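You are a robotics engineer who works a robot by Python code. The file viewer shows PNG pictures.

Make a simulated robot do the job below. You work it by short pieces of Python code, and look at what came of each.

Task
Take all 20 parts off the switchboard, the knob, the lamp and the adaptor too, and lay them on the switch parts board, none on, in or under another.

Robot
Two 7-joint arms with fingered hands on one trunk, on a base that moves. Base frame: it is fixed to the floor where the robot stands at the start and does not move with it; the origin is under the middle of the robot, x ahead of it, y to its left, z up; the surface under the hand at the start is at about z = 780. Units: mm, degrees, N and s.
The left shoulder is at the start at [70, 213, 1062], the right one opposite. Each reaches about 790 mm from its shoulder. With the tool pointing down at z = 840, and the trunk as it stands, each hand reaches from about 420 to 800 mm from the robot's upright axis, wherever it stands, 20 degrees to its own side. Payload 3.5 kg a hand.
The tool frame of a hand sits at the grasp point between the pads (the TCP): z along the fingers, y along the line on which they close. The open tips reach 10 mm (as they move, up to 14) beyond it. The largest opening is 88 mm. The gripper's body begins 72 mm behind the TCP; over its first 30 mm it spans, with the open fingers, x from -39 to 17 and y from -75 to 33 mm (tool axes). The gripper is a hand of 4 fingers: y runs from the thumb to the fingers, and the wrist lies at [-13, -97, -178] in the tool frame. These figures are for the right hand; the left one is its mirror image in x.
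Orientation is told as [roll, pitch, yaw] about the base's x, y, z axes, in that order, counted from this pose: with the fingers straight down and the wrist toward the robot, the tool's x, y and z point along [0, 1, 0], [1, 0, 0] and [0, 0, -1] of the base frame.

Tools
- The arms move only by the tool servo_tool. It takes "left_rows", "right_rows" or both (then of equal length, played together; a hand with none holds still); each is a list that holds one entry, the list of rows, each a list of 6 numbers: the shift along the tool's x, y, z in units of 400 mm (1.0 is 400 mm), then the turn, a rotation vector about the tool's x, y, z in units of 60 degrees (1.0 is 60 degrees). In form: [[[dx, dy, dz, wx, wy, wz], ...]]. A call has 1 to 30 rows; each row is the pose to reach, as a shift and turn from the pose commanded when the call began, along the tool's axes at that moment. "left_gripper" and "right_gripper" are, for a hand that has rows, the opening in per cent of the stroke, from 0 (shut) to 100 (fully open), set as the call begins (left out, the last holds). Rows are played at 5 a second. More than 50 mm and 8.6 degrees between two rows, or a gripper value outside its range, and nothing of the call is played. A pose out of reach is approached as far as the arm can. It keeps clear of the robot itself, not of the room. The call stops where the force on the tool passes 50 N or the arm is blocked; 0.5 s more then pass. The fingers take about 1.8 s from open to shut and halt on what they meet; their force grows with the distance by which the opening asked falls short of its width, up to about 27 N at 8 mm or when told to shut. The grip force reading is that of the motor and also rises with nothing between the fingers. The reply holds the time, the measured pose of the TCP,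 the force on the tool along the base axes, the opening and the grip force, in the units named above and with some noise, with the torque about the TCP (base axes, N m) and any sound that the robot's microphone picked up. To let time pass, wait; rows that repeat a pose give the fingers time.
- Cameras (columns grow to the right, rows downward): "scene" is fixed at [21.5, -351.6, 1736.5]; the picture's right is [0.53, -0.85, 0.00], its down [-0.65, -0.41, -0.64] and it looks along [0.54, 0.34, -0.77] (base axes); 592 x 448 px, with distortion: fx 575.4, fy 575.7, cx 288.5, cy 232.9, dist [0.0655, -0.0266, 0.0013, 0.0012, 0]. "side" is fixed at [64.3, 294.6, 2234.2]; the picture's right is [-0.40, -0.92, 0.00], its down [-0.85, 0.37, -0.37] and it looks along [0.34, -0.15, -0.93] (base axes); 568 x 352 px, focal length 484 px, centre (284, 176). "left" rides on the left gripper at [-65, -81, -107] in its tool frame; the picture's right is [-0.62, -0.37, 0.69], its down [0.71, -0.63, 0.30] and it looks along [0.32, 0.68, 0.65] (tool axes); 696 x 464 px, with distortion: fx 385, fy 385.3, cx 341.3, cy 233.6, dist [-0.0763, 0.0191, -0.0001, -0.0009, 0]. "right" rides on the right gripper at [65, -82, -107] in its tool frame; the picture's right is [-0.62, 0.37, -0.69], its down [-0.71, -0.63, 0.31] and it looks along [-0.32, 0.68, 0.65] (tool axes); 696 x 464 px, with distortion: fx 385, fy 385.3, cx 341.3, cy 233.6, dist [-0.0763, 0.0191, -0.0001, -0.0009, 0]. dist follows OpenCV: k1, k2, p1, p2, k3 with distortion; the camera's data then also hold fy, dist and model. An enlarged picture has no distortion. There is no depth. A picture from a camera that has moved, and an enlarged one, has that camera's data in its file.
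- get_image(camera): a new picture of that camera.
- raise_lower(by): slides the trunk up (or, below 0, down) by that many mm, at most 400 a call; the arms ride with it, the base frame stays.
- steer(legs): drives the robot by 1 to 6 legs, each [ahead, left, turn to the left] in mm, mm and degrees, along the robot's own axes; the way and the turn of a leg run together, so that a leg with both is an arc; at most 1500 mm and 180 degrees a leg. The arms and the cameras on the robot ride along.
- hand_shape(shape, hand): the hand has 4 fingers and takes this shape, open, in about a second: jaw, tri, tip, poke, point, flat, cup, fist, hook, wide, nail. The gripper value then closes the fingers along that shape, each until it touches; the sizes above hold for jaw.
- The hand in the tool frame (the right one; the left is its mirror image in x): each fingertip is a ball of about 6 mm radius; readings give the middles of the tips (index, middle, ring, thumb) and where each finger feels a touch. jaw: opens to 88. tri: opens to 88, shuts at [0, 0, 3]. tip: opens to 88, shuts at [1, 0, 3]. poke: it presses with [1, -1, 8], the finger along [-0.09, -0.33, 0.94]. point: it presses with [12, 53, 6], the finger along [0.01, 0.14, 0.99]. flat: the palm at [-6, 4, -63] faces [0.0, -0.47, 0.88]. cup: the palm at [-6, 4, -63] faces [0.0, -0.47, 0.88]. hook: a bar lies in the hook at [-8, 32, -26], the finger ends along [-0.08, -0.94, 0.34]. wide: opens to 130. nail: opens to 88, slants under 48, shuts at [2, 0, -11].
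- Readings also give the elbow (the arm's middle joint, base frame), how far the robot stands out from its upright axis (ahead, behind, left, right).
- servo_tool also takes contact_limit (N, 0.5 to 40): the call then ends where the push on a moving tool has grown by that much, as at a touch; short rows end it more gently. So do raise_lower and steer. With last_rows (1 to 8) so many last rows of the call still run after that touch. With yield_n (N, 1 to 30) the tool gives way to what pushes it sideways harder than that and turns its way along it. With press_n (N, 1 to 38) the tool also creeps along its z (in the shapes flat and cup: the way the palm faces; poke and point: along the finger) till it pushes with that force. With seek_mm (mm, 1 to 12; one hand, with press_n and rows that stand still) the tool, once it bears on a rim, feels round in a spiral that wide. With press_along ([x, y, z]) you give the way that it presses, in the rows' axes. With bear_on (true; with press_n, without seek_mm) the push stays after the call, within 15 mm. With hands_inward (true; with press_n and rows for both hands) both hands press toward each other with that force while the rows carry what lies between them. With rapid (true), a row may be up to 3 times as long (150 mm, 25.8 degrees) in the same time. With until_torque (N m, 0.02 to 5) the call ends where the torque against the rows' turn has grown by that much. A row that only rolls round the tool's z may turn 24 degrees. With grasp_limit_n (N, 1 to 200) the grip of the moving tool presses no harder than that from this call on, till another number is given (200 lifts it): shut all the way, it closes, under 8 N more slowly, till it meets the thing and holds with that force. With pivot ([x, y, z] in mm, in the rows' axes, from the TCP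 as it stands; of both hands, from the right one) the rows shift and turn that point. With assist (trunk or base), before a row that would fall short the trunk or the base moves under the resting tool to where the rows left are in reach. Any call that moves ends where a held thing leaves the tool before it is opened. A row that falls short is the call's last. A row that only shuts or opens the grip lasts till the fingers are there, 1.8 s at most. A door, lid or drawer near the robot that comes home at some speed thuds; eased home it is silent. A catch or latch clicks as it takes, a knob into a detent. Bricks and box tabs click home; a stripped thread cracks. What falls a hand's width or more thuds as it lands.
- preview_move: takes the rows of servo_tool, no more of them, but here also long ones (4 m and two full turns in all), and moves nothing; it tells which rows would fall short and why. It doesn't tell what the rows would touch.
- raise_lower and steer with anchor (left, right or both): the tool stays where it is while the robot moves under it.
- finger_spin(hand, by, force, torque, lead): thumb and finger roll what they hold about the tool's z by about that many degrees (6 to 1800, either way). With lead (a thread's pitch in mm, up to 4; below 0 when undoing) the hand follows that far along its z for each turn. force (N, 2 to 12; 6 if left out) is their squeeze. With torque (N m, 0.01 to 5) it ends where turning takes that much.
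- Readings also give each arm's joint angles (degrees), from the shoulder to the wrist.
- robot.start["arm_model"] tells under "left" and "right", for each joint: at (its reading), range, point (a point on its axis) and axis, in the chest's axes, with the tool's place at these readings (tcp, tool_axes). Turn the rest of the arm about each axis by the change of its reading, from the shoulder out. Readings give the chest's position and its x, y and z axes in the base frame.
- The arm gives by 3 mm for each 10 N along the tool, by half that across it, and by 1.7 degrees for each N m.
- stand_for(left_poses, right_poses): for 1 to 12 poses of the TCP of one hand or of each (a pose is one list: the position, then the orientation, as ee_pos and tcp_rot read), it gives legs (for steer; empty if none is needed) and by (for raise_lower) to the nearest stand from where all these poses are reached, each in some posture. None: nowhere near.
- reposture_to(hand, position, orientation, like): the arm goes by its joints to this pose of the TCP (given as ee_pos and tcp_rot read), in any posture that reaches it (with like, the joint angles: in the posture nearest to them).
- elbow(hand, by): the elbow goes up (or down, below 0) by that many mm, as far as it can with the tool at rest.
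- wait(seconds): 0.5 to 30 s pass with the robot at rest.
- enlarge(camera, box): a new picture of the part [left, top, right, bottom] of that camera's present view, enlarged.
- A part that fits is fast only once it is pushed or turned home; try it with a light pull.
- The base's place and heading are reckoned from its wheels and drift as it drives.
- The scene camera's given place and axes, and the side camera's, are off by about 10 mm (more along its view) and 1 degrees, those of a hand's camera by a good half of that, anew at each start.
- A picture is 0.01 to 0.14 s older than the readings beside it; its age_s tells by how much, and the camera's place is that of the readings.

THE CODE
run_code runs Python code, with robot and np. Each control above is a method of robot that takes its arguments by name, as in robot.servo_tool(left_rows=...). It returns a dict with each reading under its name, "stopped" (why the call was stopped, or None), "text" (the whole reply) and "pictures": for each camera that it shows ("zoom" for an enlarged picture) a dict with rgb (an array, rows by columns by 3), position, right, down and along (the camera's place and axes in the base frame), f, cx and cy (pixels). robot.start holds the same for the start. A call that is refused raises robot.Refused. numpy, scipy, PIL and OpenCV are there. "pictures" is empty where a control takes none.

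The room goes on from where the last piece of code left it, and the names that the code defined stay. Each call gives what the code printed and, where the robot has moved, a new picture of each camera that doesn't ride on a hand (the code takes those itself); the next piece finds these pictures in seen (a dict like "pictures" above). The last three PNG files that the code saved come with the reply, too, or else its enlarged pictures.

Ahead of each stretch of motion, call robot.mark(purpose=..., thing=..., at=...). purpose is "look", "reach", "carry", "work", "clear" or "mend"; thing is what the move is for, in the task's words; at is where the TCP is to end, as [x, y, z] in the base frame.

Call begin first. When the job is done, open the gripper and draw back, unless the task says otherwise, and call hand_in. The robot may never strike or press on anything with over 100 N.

Request:
begin()

```text
The code runs in /workdir/runs/start0.
time: 0.0
left_ee_pos: [516.8, 217.5, 1086.7]
left_tcp_rot: [0.0, 0.2, -0.1]
left_force: [0.0, -0.4, 0.0]
left_wrist_torque: [0.0, 0.05, 0.02]
left_finger_gap: 87.5
left_finger_force: 0.0
left_shape: jaw
left_fingertips: [[-4.8, 49.5, 1.3], [8.4, 50.1, 3.1], [23.2, 49.7, 0.2], [0.1, -49.8, 1.4]]
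left_joint angles: [161.9, 30.2, 38.2, 101.5, 52.8, -22.9, -24.8]
left_elbow: [174.3, 345.1, 1306.6]
right_ee_pos: [477.1, -275.4, 1122.4]
right_tcp_rot: [0.0, 0.1, 0.0]
right_force: [-0.7, 0.4, -0.6]
right_wrist_torque: [-0.01, 0.0, -0.02]
right_finger_gap: 87.5
right_finger_force: 0.1
right_shape: jaw
right_fingertips: [[4.7, 48.3, 1.8], [-9.0, 49.7, 3.2], [-23.4, 50.3, 0.2], [-0.2, -50.0, 0.5]]
right_joint angles: [165.8, 42.6, 46.5, 101.0, 69.9, -24.1, -38.0]
right_elbow: [143.4, -395.9, 1280.8]
trunk travel left (down, up): [-625.0, 215.0]
robot x, y, heading: [2.0, -3.2, 0.0]
stands out: [582.0, 265.0, 422.0, 476.0]
chest position: [2.1, -0.4, 1061.9]
chest axes: [[1.0, 0.0, -0.0025], [0.0, 1.0, 0.0003], [0.0025, -0.0003, 1.0]]
at 0 s; pictures: scene, side
```

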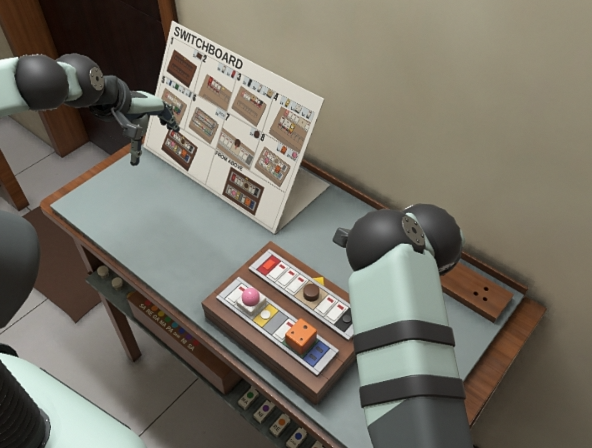

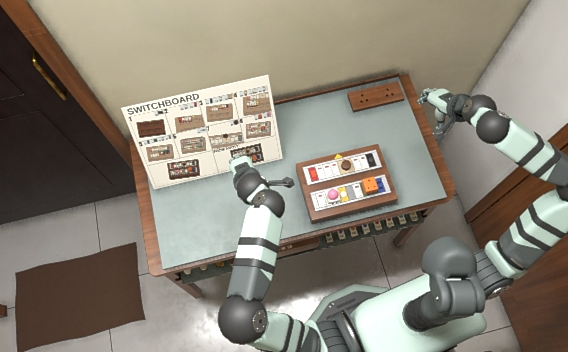

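```python
import json
from PIL import Image
print(robot.start.keys())
print(robot.start['arm_model'])
for k,v in robot.start['pictures'].items():
    print(k,{a:b for a,b in v.items() if a!='rgb'})
def save(p,name,scale=1):
    im=Image.fromarray(np.asarray(p['rgb']).astype(np.uint8))
    if scale!=1: im=im.resize((int(im.width*scale),int(im.height*scale)),Image.LANCZOS)
    im.save(name)
r=robot.enlarge(camera='scene',box=[135,10,335,240]); save(r['pictures']['zoom'],'a.png')
print({a:b for a,b in r['pictures']['zoom'].items() if a!='rgb'}, r['pictures']['zoom']['rgb'].shape)
r=robot.enlarge(camera='scene',box=[195,235,375,410]); save(r['pictures']['zoom'],'b.png')
r=robot.enlarge(camera='side',box=[285,135,410,230]); save(r['pictures']['zoom'],'c.png')
```

```text
dict_keys(['stopped', 'text', 'time', 'left_ee_pos', 'left_tcp_rot', 'left_force', 'left_wrist_torque', 'left_finger_gap', 'left_finger_force', 'left_shape', 'left_fingertips', 'left_joint angles', 'left_elbow', 'right_ee_pos', 'right_tcp_rot', 'right_force', 'right_wrist_torque', 'right_finger_gap', 'right_finger_force', 'right_shape', 'right_fingertips', 'right_joint angles', 'right_elbow', 'trunk travel left (down, up)', 'robot x, y, heading', 'stands out', 'chest position', 'chest axes', 'pictures', 'arm_model'])
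{'left': {'at': [161.86, 30.25, 38.2, 101.54, 52.8, -22.9, -24.82], 'range': [[-66.0, 170.0], [-23.0, 147.0], [-147.0, 147.0], [2.0, 144.0], [-84.0, 84.0], [-115.0, 115.0], [-172.0, 172.0]], 'point': [[67.4, 145.7, 0.3], [67.4, 213.2, 0.3], [91.0, 257.8, 73.0], [170.6, 346.5, 244.2], [354.4, 219.3, 243.0], [415.0, 231.1, 205.4], [448.3, 231.1, 161.6]], 'axis': [[0.0, -1.0, 0.0003], [-0.951, 0.0001, 0.309], [-0.267, -0.504, -0.8214], [0.4658, 0.6787, -0.5678], [0.4303, 0.387, 0.8155], [0.3343, -0.9075, 0.2542], [-0.605, 0.0002, 0.7963]], 'slides': [False, False, False, False, False, False, False], 'tcp': [512.6, 218.5, 28.0], 'tool_axes': [[-0.0001, 1.0, -0.0003], [1.0, 0.0001, 0.004], [0.004, -0.0003, -1.0]]}, 'right': {'at': [165.83, 42.57, 46.48, 100.99, 69.89, -24.12, -38.02], 'range': [[-66.0, 170.0], [-23.0, 147.0], [-147.0, 147.0], [2.0, 144.0], [-84.0, 84.0], [-115.0, 115.0], [-172.0, 172.0]], 'point': [[67.4, -145.1, 0.4], [67.4, -212.6, 0.4], [83.2, -272.5, 63.7], [142.8, -396.7, 220.2], [315.9, -268.2, 279.2], [374.4, -286.4, 240.7], [407.6, -286.4, 196.9]], 'axis': [[0.0, -1.0, 0.0003], [0.9702, -0.0001, -0.2425], [0.1786, -0.6762, 0.7147], [-0.5906, 0.5073, 0.6276], [-0.3253, 0.562, -0.7605], [-0.4904, -0.7879, -0.3725], [0.605, -0.0001, -0.7962]], 'slides': [False, False, False, False, False, False, False], 'tcp': [471.9, -273.8, 63.3], 'tool_axes': [[0.0, 1.0, -0.0001], [1.0, 0.0, 0.004], [0.004, -0.0001, -1.0]]}}
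scene {'position': array([  21.5, -351.6, 1736.5]), 'right': array([ 0.5295, -0.8483,  0.    ]), 'down': array([-0.6534, -0.4078, -0.6378]), 'along': array([ 0.5411,  0.3377, -0.7702]), 'f': 575.4, 'cx': 288.5, 'cy': 232.9, 'fy': 575.7, 'dist': array([ 0.0655, -0.0266,  0.0013,  0.0012,  0.    ]), 'model': 'radial', 'age_s': 0.123}
right {'position': array([ 397.1, -209.7, 1230.8]), 'right': array([ 0.3682, -0.6213,  0.6918]), 'down': array([-0.6308, -0.7135, -0.3051]), 'along': array([ 0.6831, -0.324 , -0.6545]), 'f': 385.0, 'cx': 341.3, 'cy': 233.6, 'fy': 385.3, 'dist': array([-0.0763,  0.0191, -0.0001, -0.0009,  0.    ]), 'model': 'radial', 'age_s': 0.026}
left {'position': array([ 435.8,  151.2, 1193.5]), 'right': array([-0.3685, -0.6204, -0.6923]), 'down': array([-0.6306,  0.714 , -0.3042]), 'along': array([ 0.6831,  0.3244, -0.6544]), 'f': 385.0, 'cx': 341.3, 'cy': 233.6, 'fy': 385.3, 'dist': array([-0.0763,  0.0191, -0.0001, -0.0009,  0.    ]), 'model': 'radial', 'age_s': 0.038}
side {'position': array([  64.3,  294.6, 2234.2]), 'right': array([-0.4027, -0.9154,  0.    ]), 'down': array([-0.849 ,  0.3735, -0.3737]), 'along': array([ 0.3421, -0.1505, -0.9276]), 'f': 483.6, 'cx': 284.0, 'cy': 176.0, 'age_s': 0.114}
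{'position': array([  21.5, -351.6, 1736.5]), 'right': array([ 0.5295, -0.8483,  0.    ]), 'down': array([-0.6534, -0.4078, -0.6378]), 'along': array([ 0.5411,  0.3377, -0.7702]), 'f': 1136.5, 'cx': 401.0, 'cy': 436.4, 'age_s': 0.123} (450, 592, 3)
at 0 s; pictures: a.png, b.png, c.png
```

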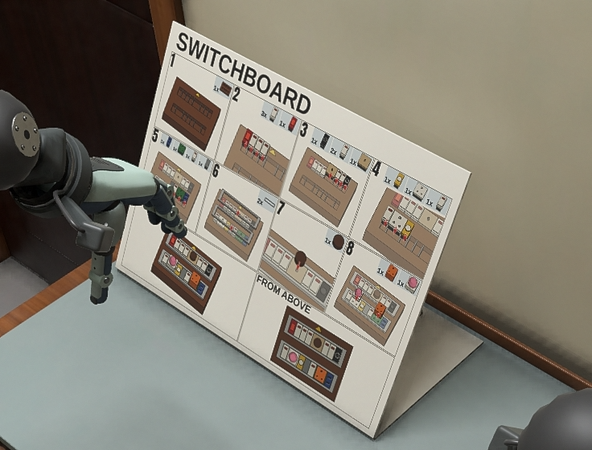

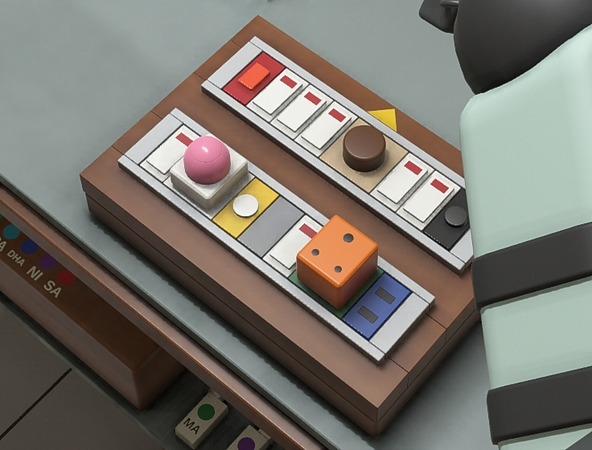

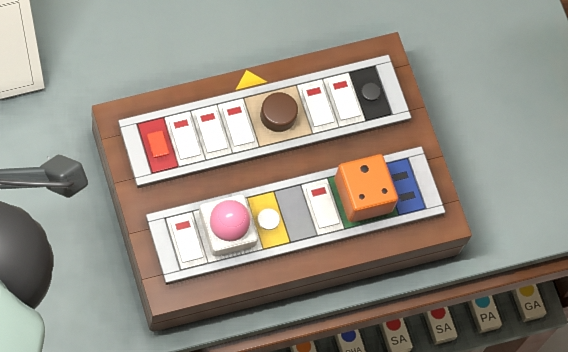

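```python
def zoom(cam,box,name=None,scale=1):
    r=robot.enlarge(camera=cam,box=box); p=r['pictures']['zoom']
    if name: save(p,name,scale)
    return p
zoom('scene',[160,35,250,120],'a.png',1.6)
zoom('scene',[228,70,318,160],'b.png',1.6)
zoom('scene',[155,85,245,165],'c.png',1.6)
```

```text
at 0 s; pictures: a.png, b.png, c.png
```

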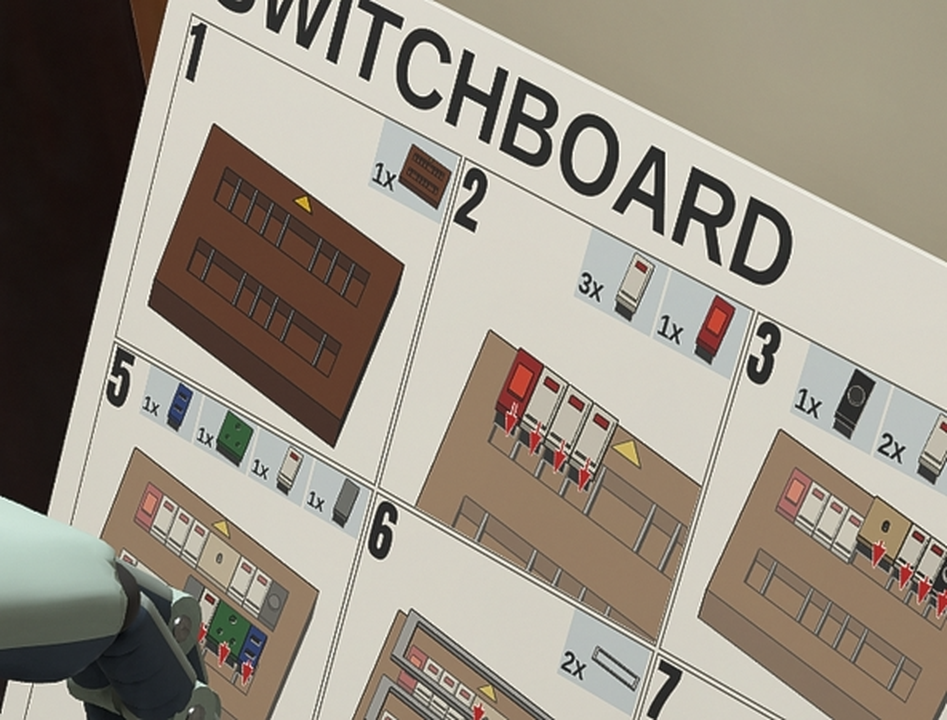

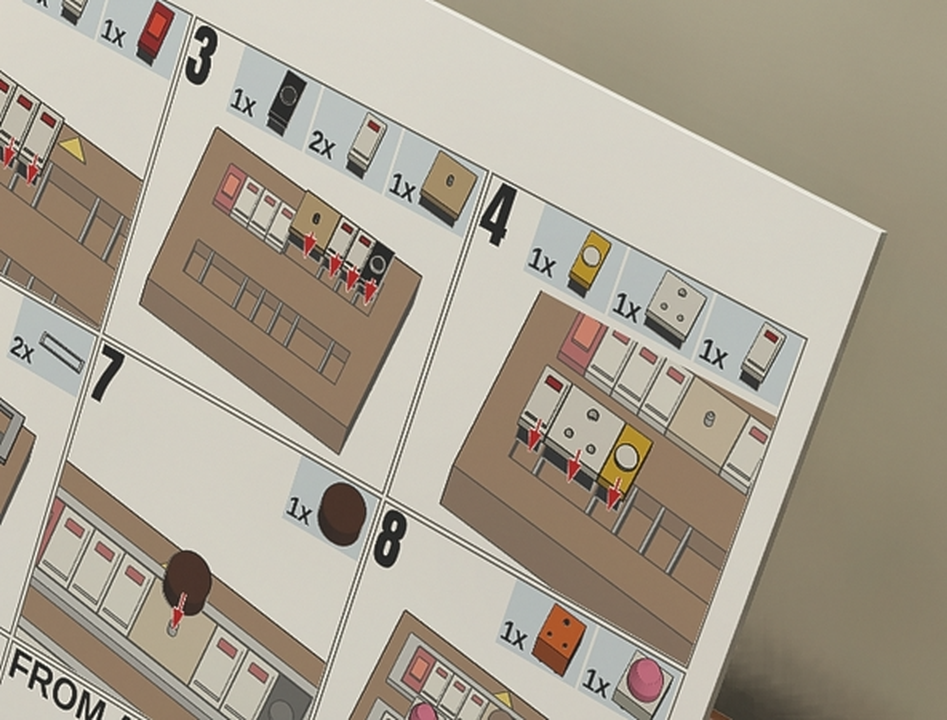

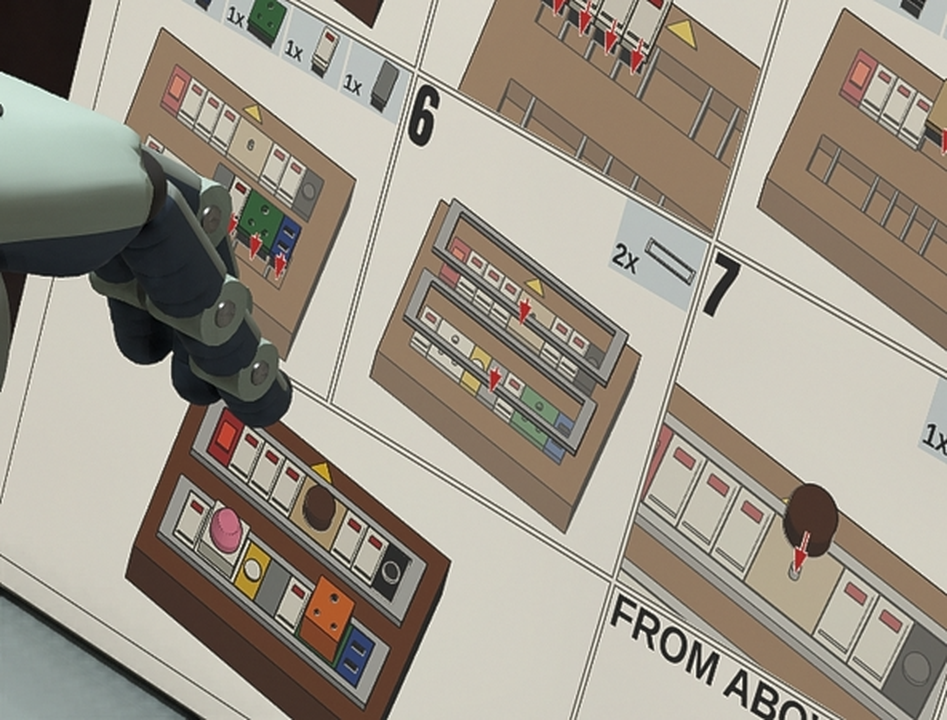

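```python
zoom('scene',[210,125,305,220],'a.png',1.6)
zoom('side',[120,75,290,195],'b.png',2)
zoom('side',[330,65,440,135],'c.png',1.6)
```

```text
at 0 s; pictures: a.png, b.png, c.png
```

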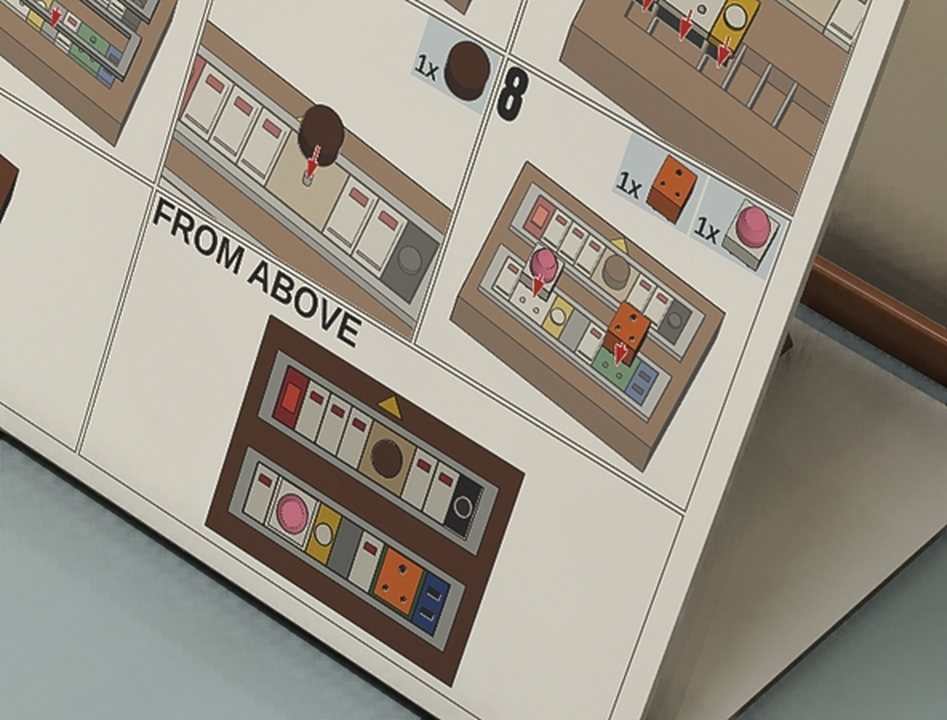

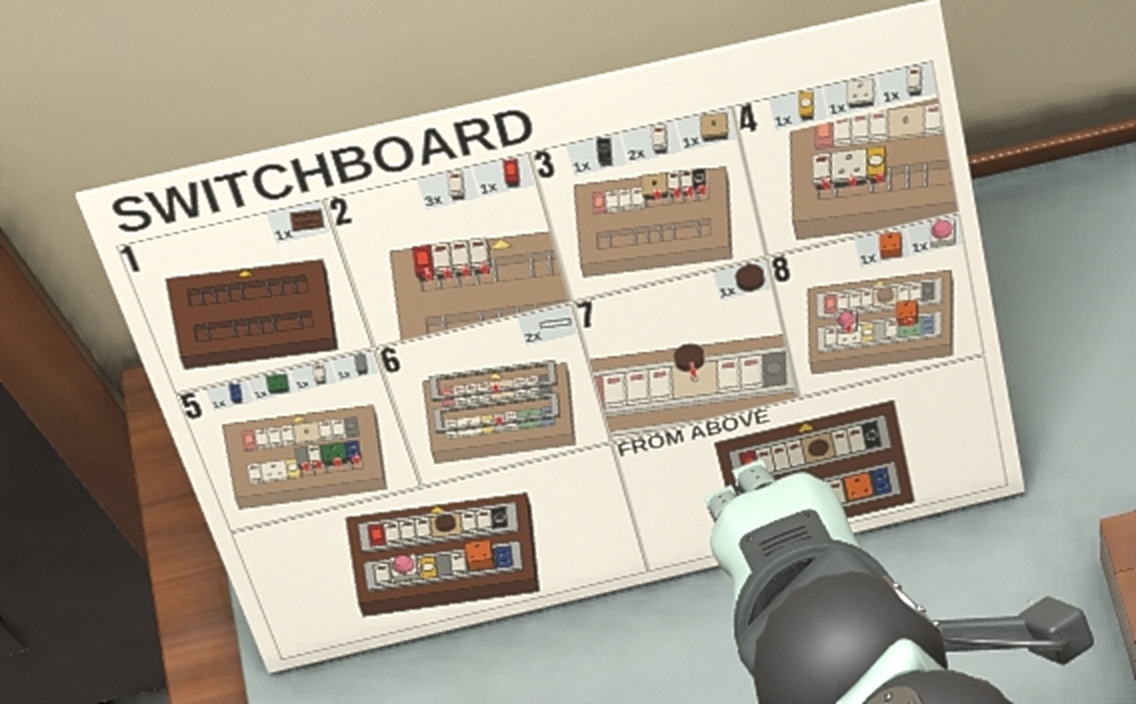

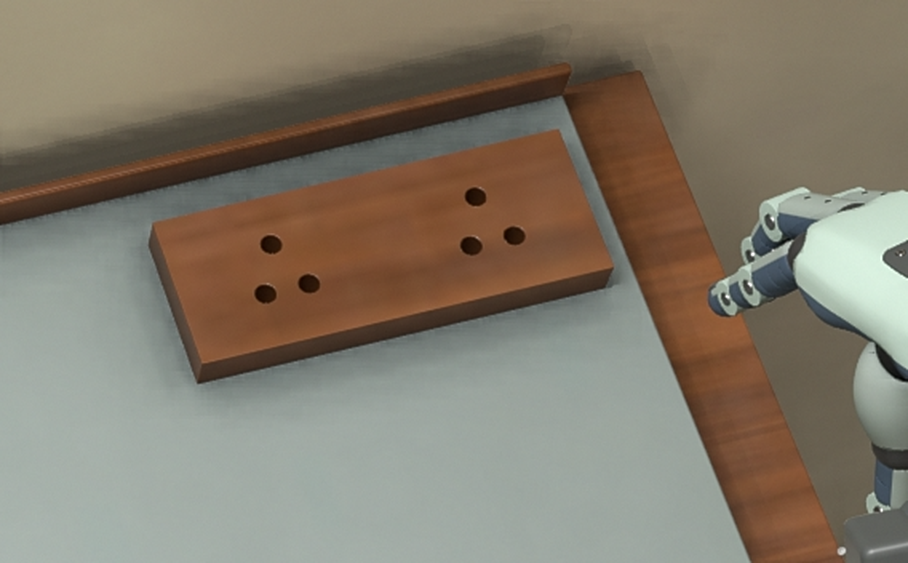

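```python
r=robot.get_image(camera='left'); save(r['pictures']['left'],'a.png',1.5)
r=robot.get_image(camera='right'); save(r['pictures']['right'],'b.png',1.5)
r=robot.get_image(camera='side'); save(r['pictures']['side'],'c.png',2)
```

```text
at 0 s; pictures: a.png, b.png, c.png
```

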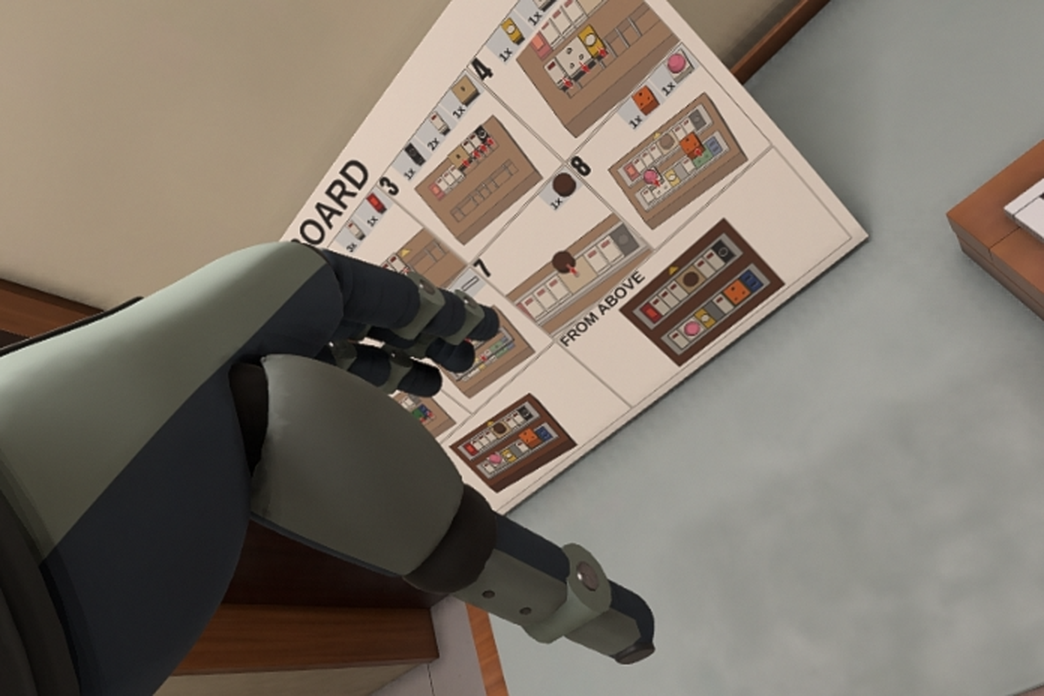

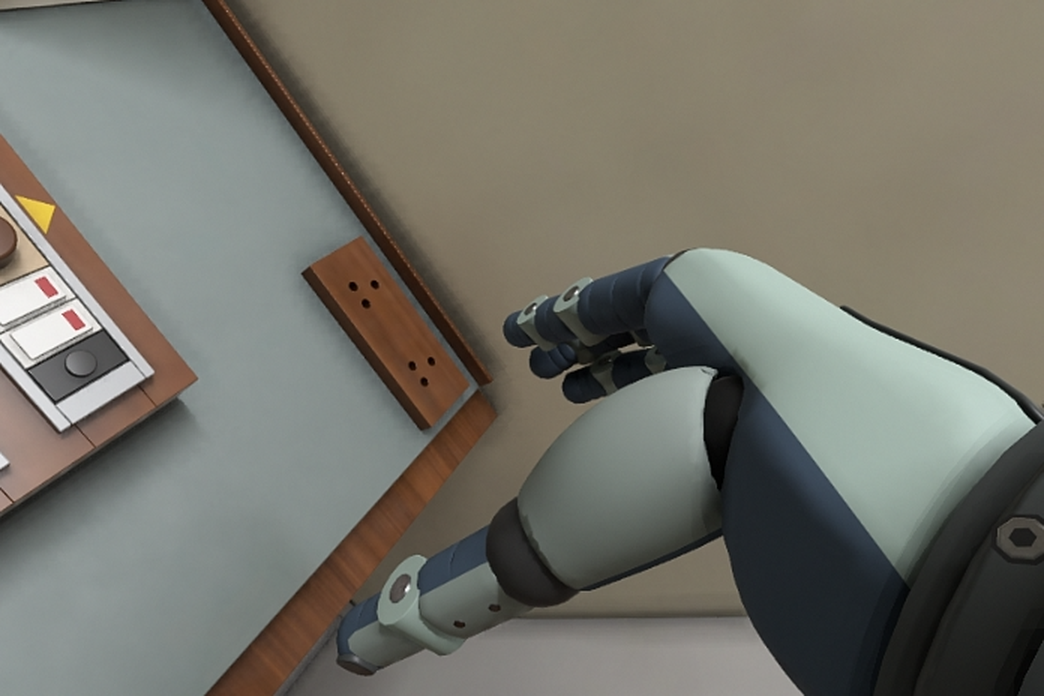

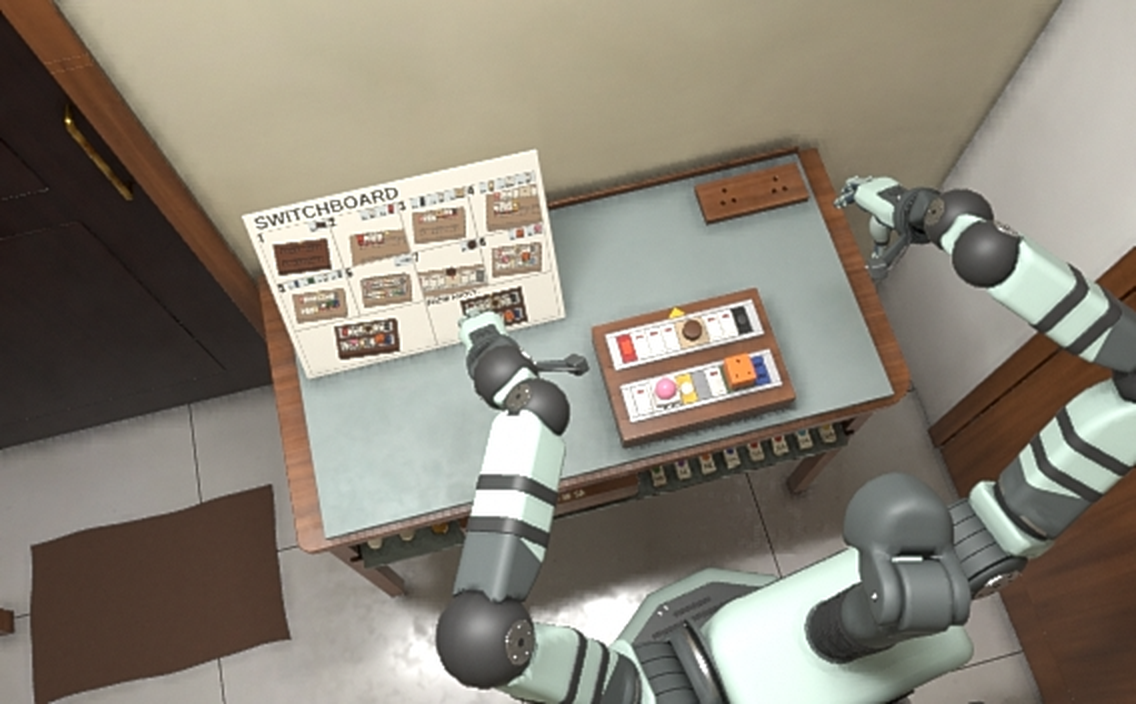

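```python
zoom('scene',[30,130,230,330],'a.png',1.6)
zoom('scene',[400,240,560,400],'b.png',1.6)
zoom('side',[130,200,300,310],'c.png',1.8)
```

```text
at 0 s; pictures: a.png, b.png, c.png
```

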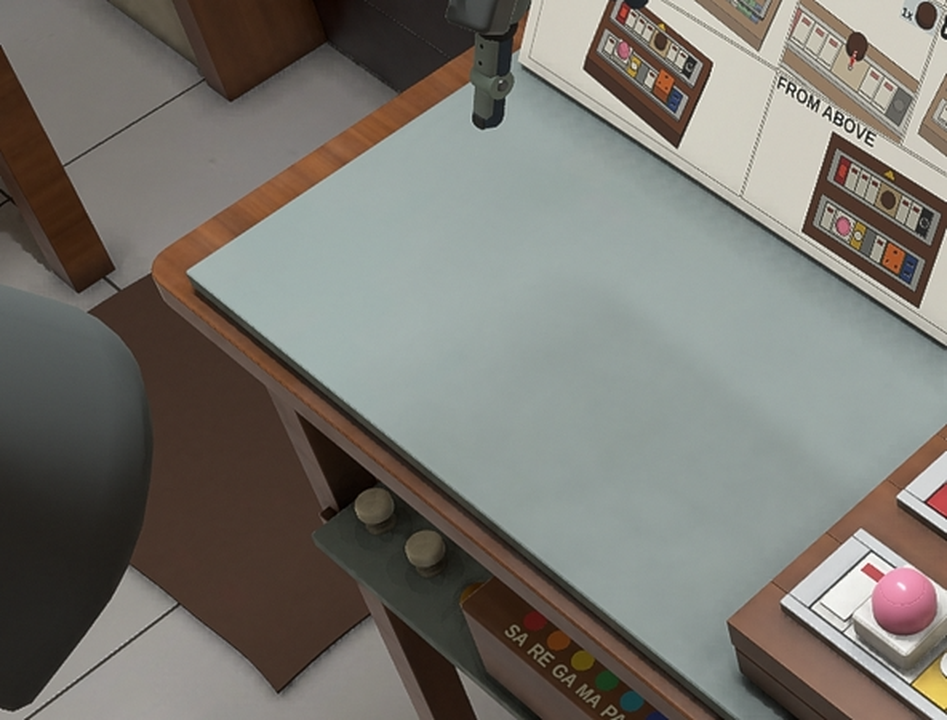

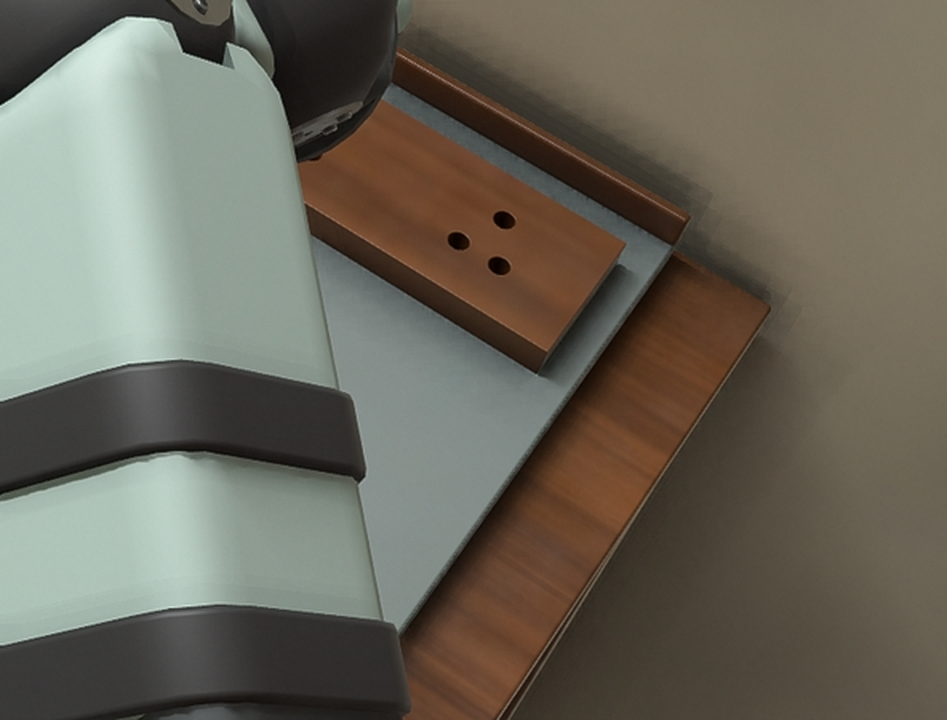

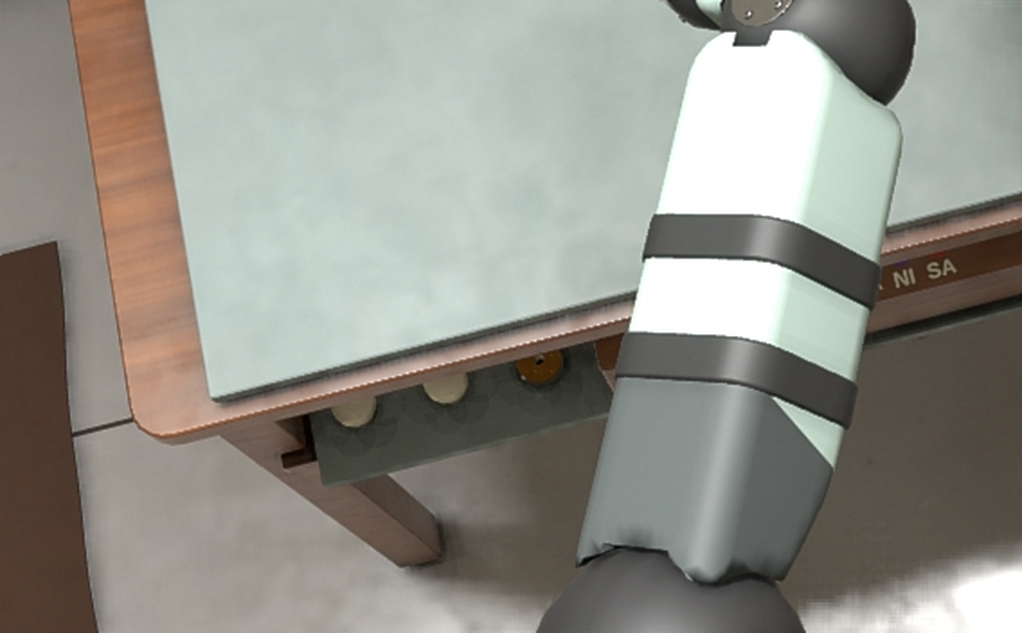

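```python
zoom('scene',[200,265,290,345],'a.png',1.8)
zoom('scene',[265,300,355,405],'b.png',1.8)
zoom('side',[300,170,470,260],'c.png',2)
```

```text
at 0 s; pictures: a.png, b.png, c.png
```

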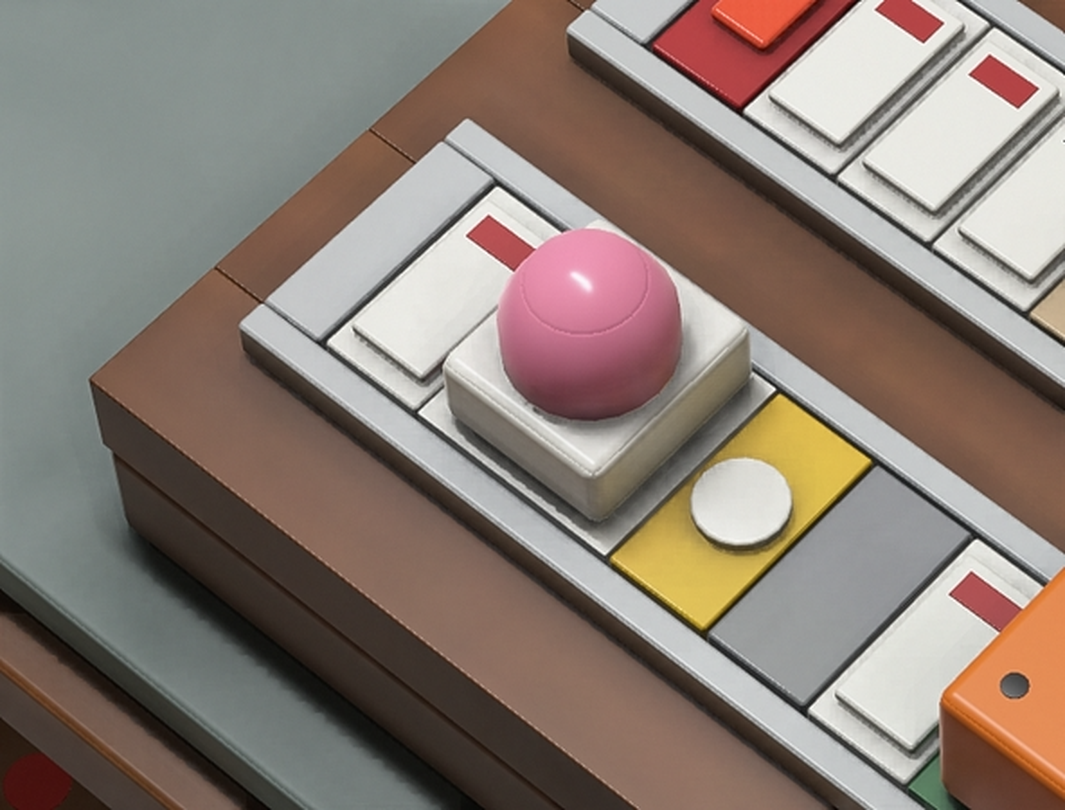

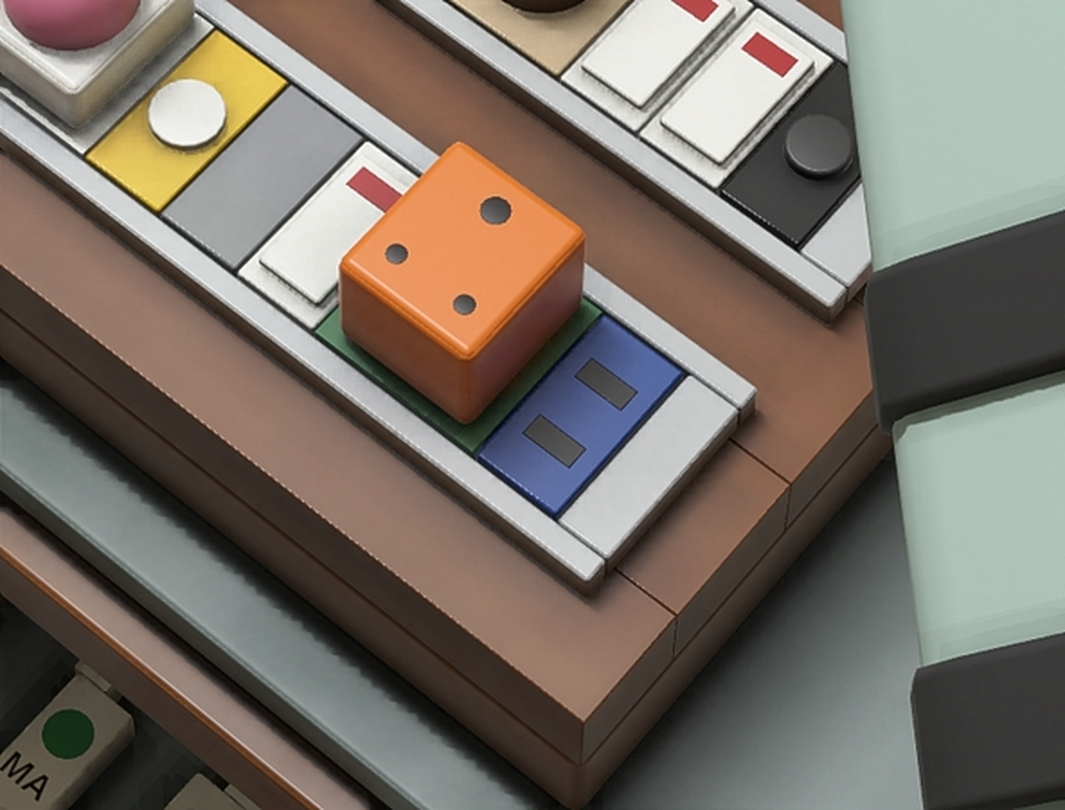

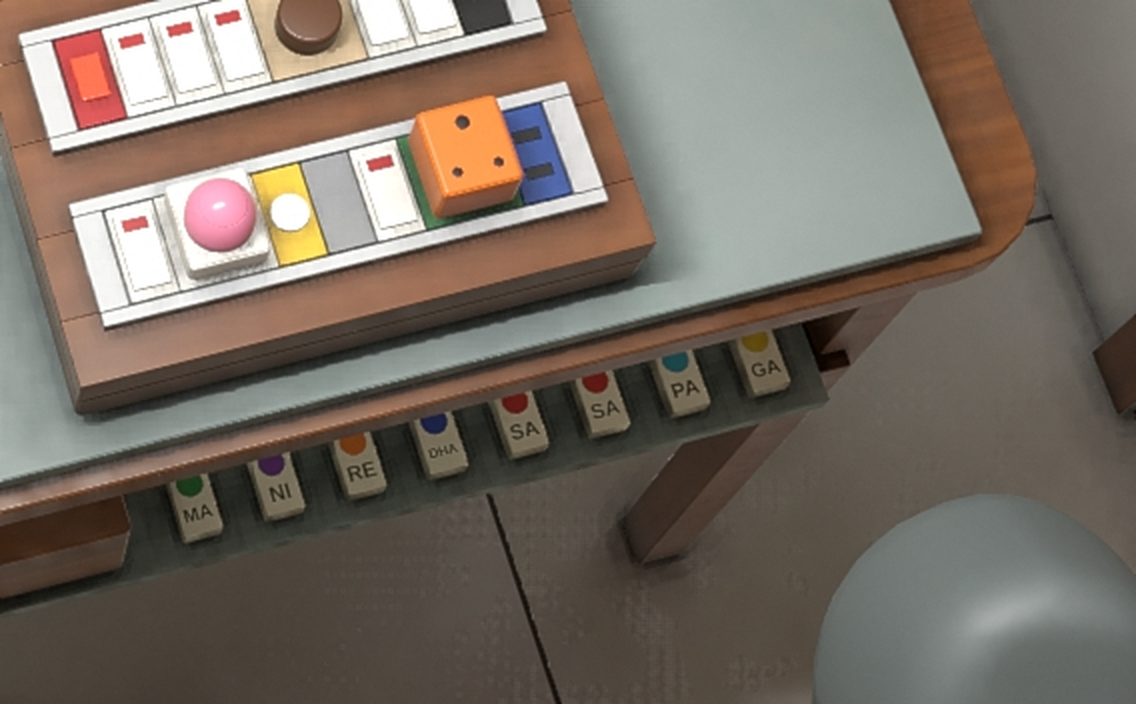

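```python
import cv2
from scipy.spatial.transform import Rotation as Rot
from scipy.optimize import least_squares
from PIL import ImageDraw
np.set_printoptions(precision=1,suppress=True,linewidth=160)
def camR(p):
    R=np.array([p['right'],p['down'],p['along']],float)
    u,s,vt=np.linalg.svd(R); return u@vt
def camK(p): return np.array([[p['f'],0,p['cx']],[0,p.get('fy',p['f']),p['cy']],[0,0,1.]])
def camD(p): 
    d=p.get('dist'); return np.zeros(5) if d is None else np.array(d,float)
def proj(p,X):
    X=np.atleast_2d(np.array(X,float)); Xc=(X-p['position'])@camR(p).T
    uv,_=cv2.projectPoints(Xc,np.zeros(3),np.zeros(3),camK(p),camD(p)); return uv[:,0,:]
def ray(p,uv):
    n=cv2.undistortPoints(np.array([[uv]],float),camK(p),camD(p))[0,0]
    d=camR(p).T@np.array([n[0],n[1],1.]); return d/np.linalg.norm(d)
def onz(p,uv,z):
    d=ray(p,uv); return p['position']+d*(z-p['position'][2])/d[2]
def tri(obs):
    A=np.zeros((3,3));b=np.zeros(3)
    for p,uv in obs:
        d=ray(p,uv);M=np.eye(3)-np.outer(d,d);A+=M;b+=M@p['position']
    X=np.linalg.solve(A,b)
    return X,[np.linalg.norm(np.cross(X-p['position'],ray(p,uv))) for p,uv in obs]
Zs=zoom('scene',[195,235,375,410]); Zd=zoom('side',[285,135,410,230])
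pts={'FLtop':((80,177),(147,317)),'BLtop':((261,15),(92,105)),'FRtop':((379,406),(470,237)),
'f1FL':((118,160),(163,281)),'f1FR':((384,358),(444,212)),'f1BR':((436,298),(422,148)),'f1BL':((176,108),(146,214)),
'f2FL':((201,85),(137,184)),'f2BL':((255,36),(119,120)),'knob':((364,141),(279,108)),'btn':((245,205),(268,218))}
for k,(a,b) in pts.items():
    print(k,*tri([(Zs,a),(Zd,b)]))
S=robot.start['pictures']
for k,uv in {'boardFL':(162,267.5),'boardFR':(446,197),'boardBR':(398.5,77),'cardL':(154.5,188),'cardR':(282.5,159)}.items():
    print(k,onz(S['side'],uv,780))
```

```text
FLtop [401.5  62.6 891.6] [np.float64(0.1978617245487358), np.float64(0.19786172454872786)]
BLtop [577.   30.7 902. ] [np.float64(1.9945052413086812), np.float64(1.9945052413087698)]
FRtop [ 355.4 -192.   914.9] [np.float64(2.1880372918554616), np.float64(2.1880372918553506)]
f1FL [418.7  41.7 907. ] [np.float64(0.46377935385977415), np.float64(0.4637793538599117)]
f1FR [ 380.1 -180.8  921.9] [np.float64(2.0939115312515226), np.float64(2.09391153125149)]
f1BR [ 431.8 -188.8  924.2] [np.float64(0.010544973312471388), np.float64(0.010544973312367964)]
f1BL [472.3  31.6 910.7] [np.float64(1.2531119767620158), np.float64(1.2531119767619097)]
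f2FL [497.3  27.8 911.3] [np.float64(1.7671254508160203), np.float64(1.7671254508158267)]
f2BL [551.7  18.7 913.4] [np.float64(2.279048188093594), np.float64(2.279048188093911)]
knob [503.2 -97.3 933.6] [np.float64(1.6787714746834024), np.float64(1.6787714746833766)]
btn [429.  -52.8 918.4] [np.float64(0.7974172489238096), np.float64(0.7974172489239225)]
boardFL [476.6 514.7 780. ]
boardFR [ 326.7 -384.7  780. ]
boardBR [ 782.9 -463.5  780. ]
cardL [730.  455.9 780. ]
cardR [657.8  38.9 780. ]
at 0 s; pictures: 020_zoom.png, 021_zoom.png
```

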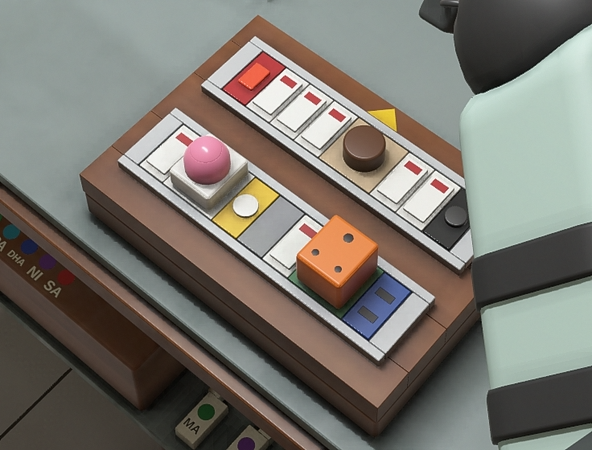

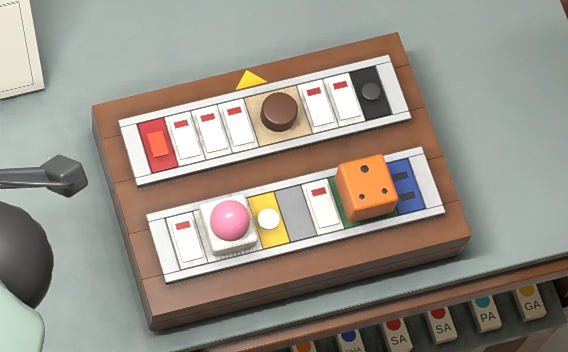

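```python
ZR1=zoom('right',[0,100,180,360],'a.png',1.6)
ZR2=zoom('right',[180,140,350,300],'b.png',1.6)
ZL1=zoom('left',[530,60,696,240],'c.png',1.6)
print(ZR1['rgb'].shape,ZR2['rgb'].shape,ZL1['rgb'].shape)
```

```text
(460, 696, 3) (460, 696, 3) (460, 696, 3)
at 0 s; pictures: a.png, b.png, c.png
```

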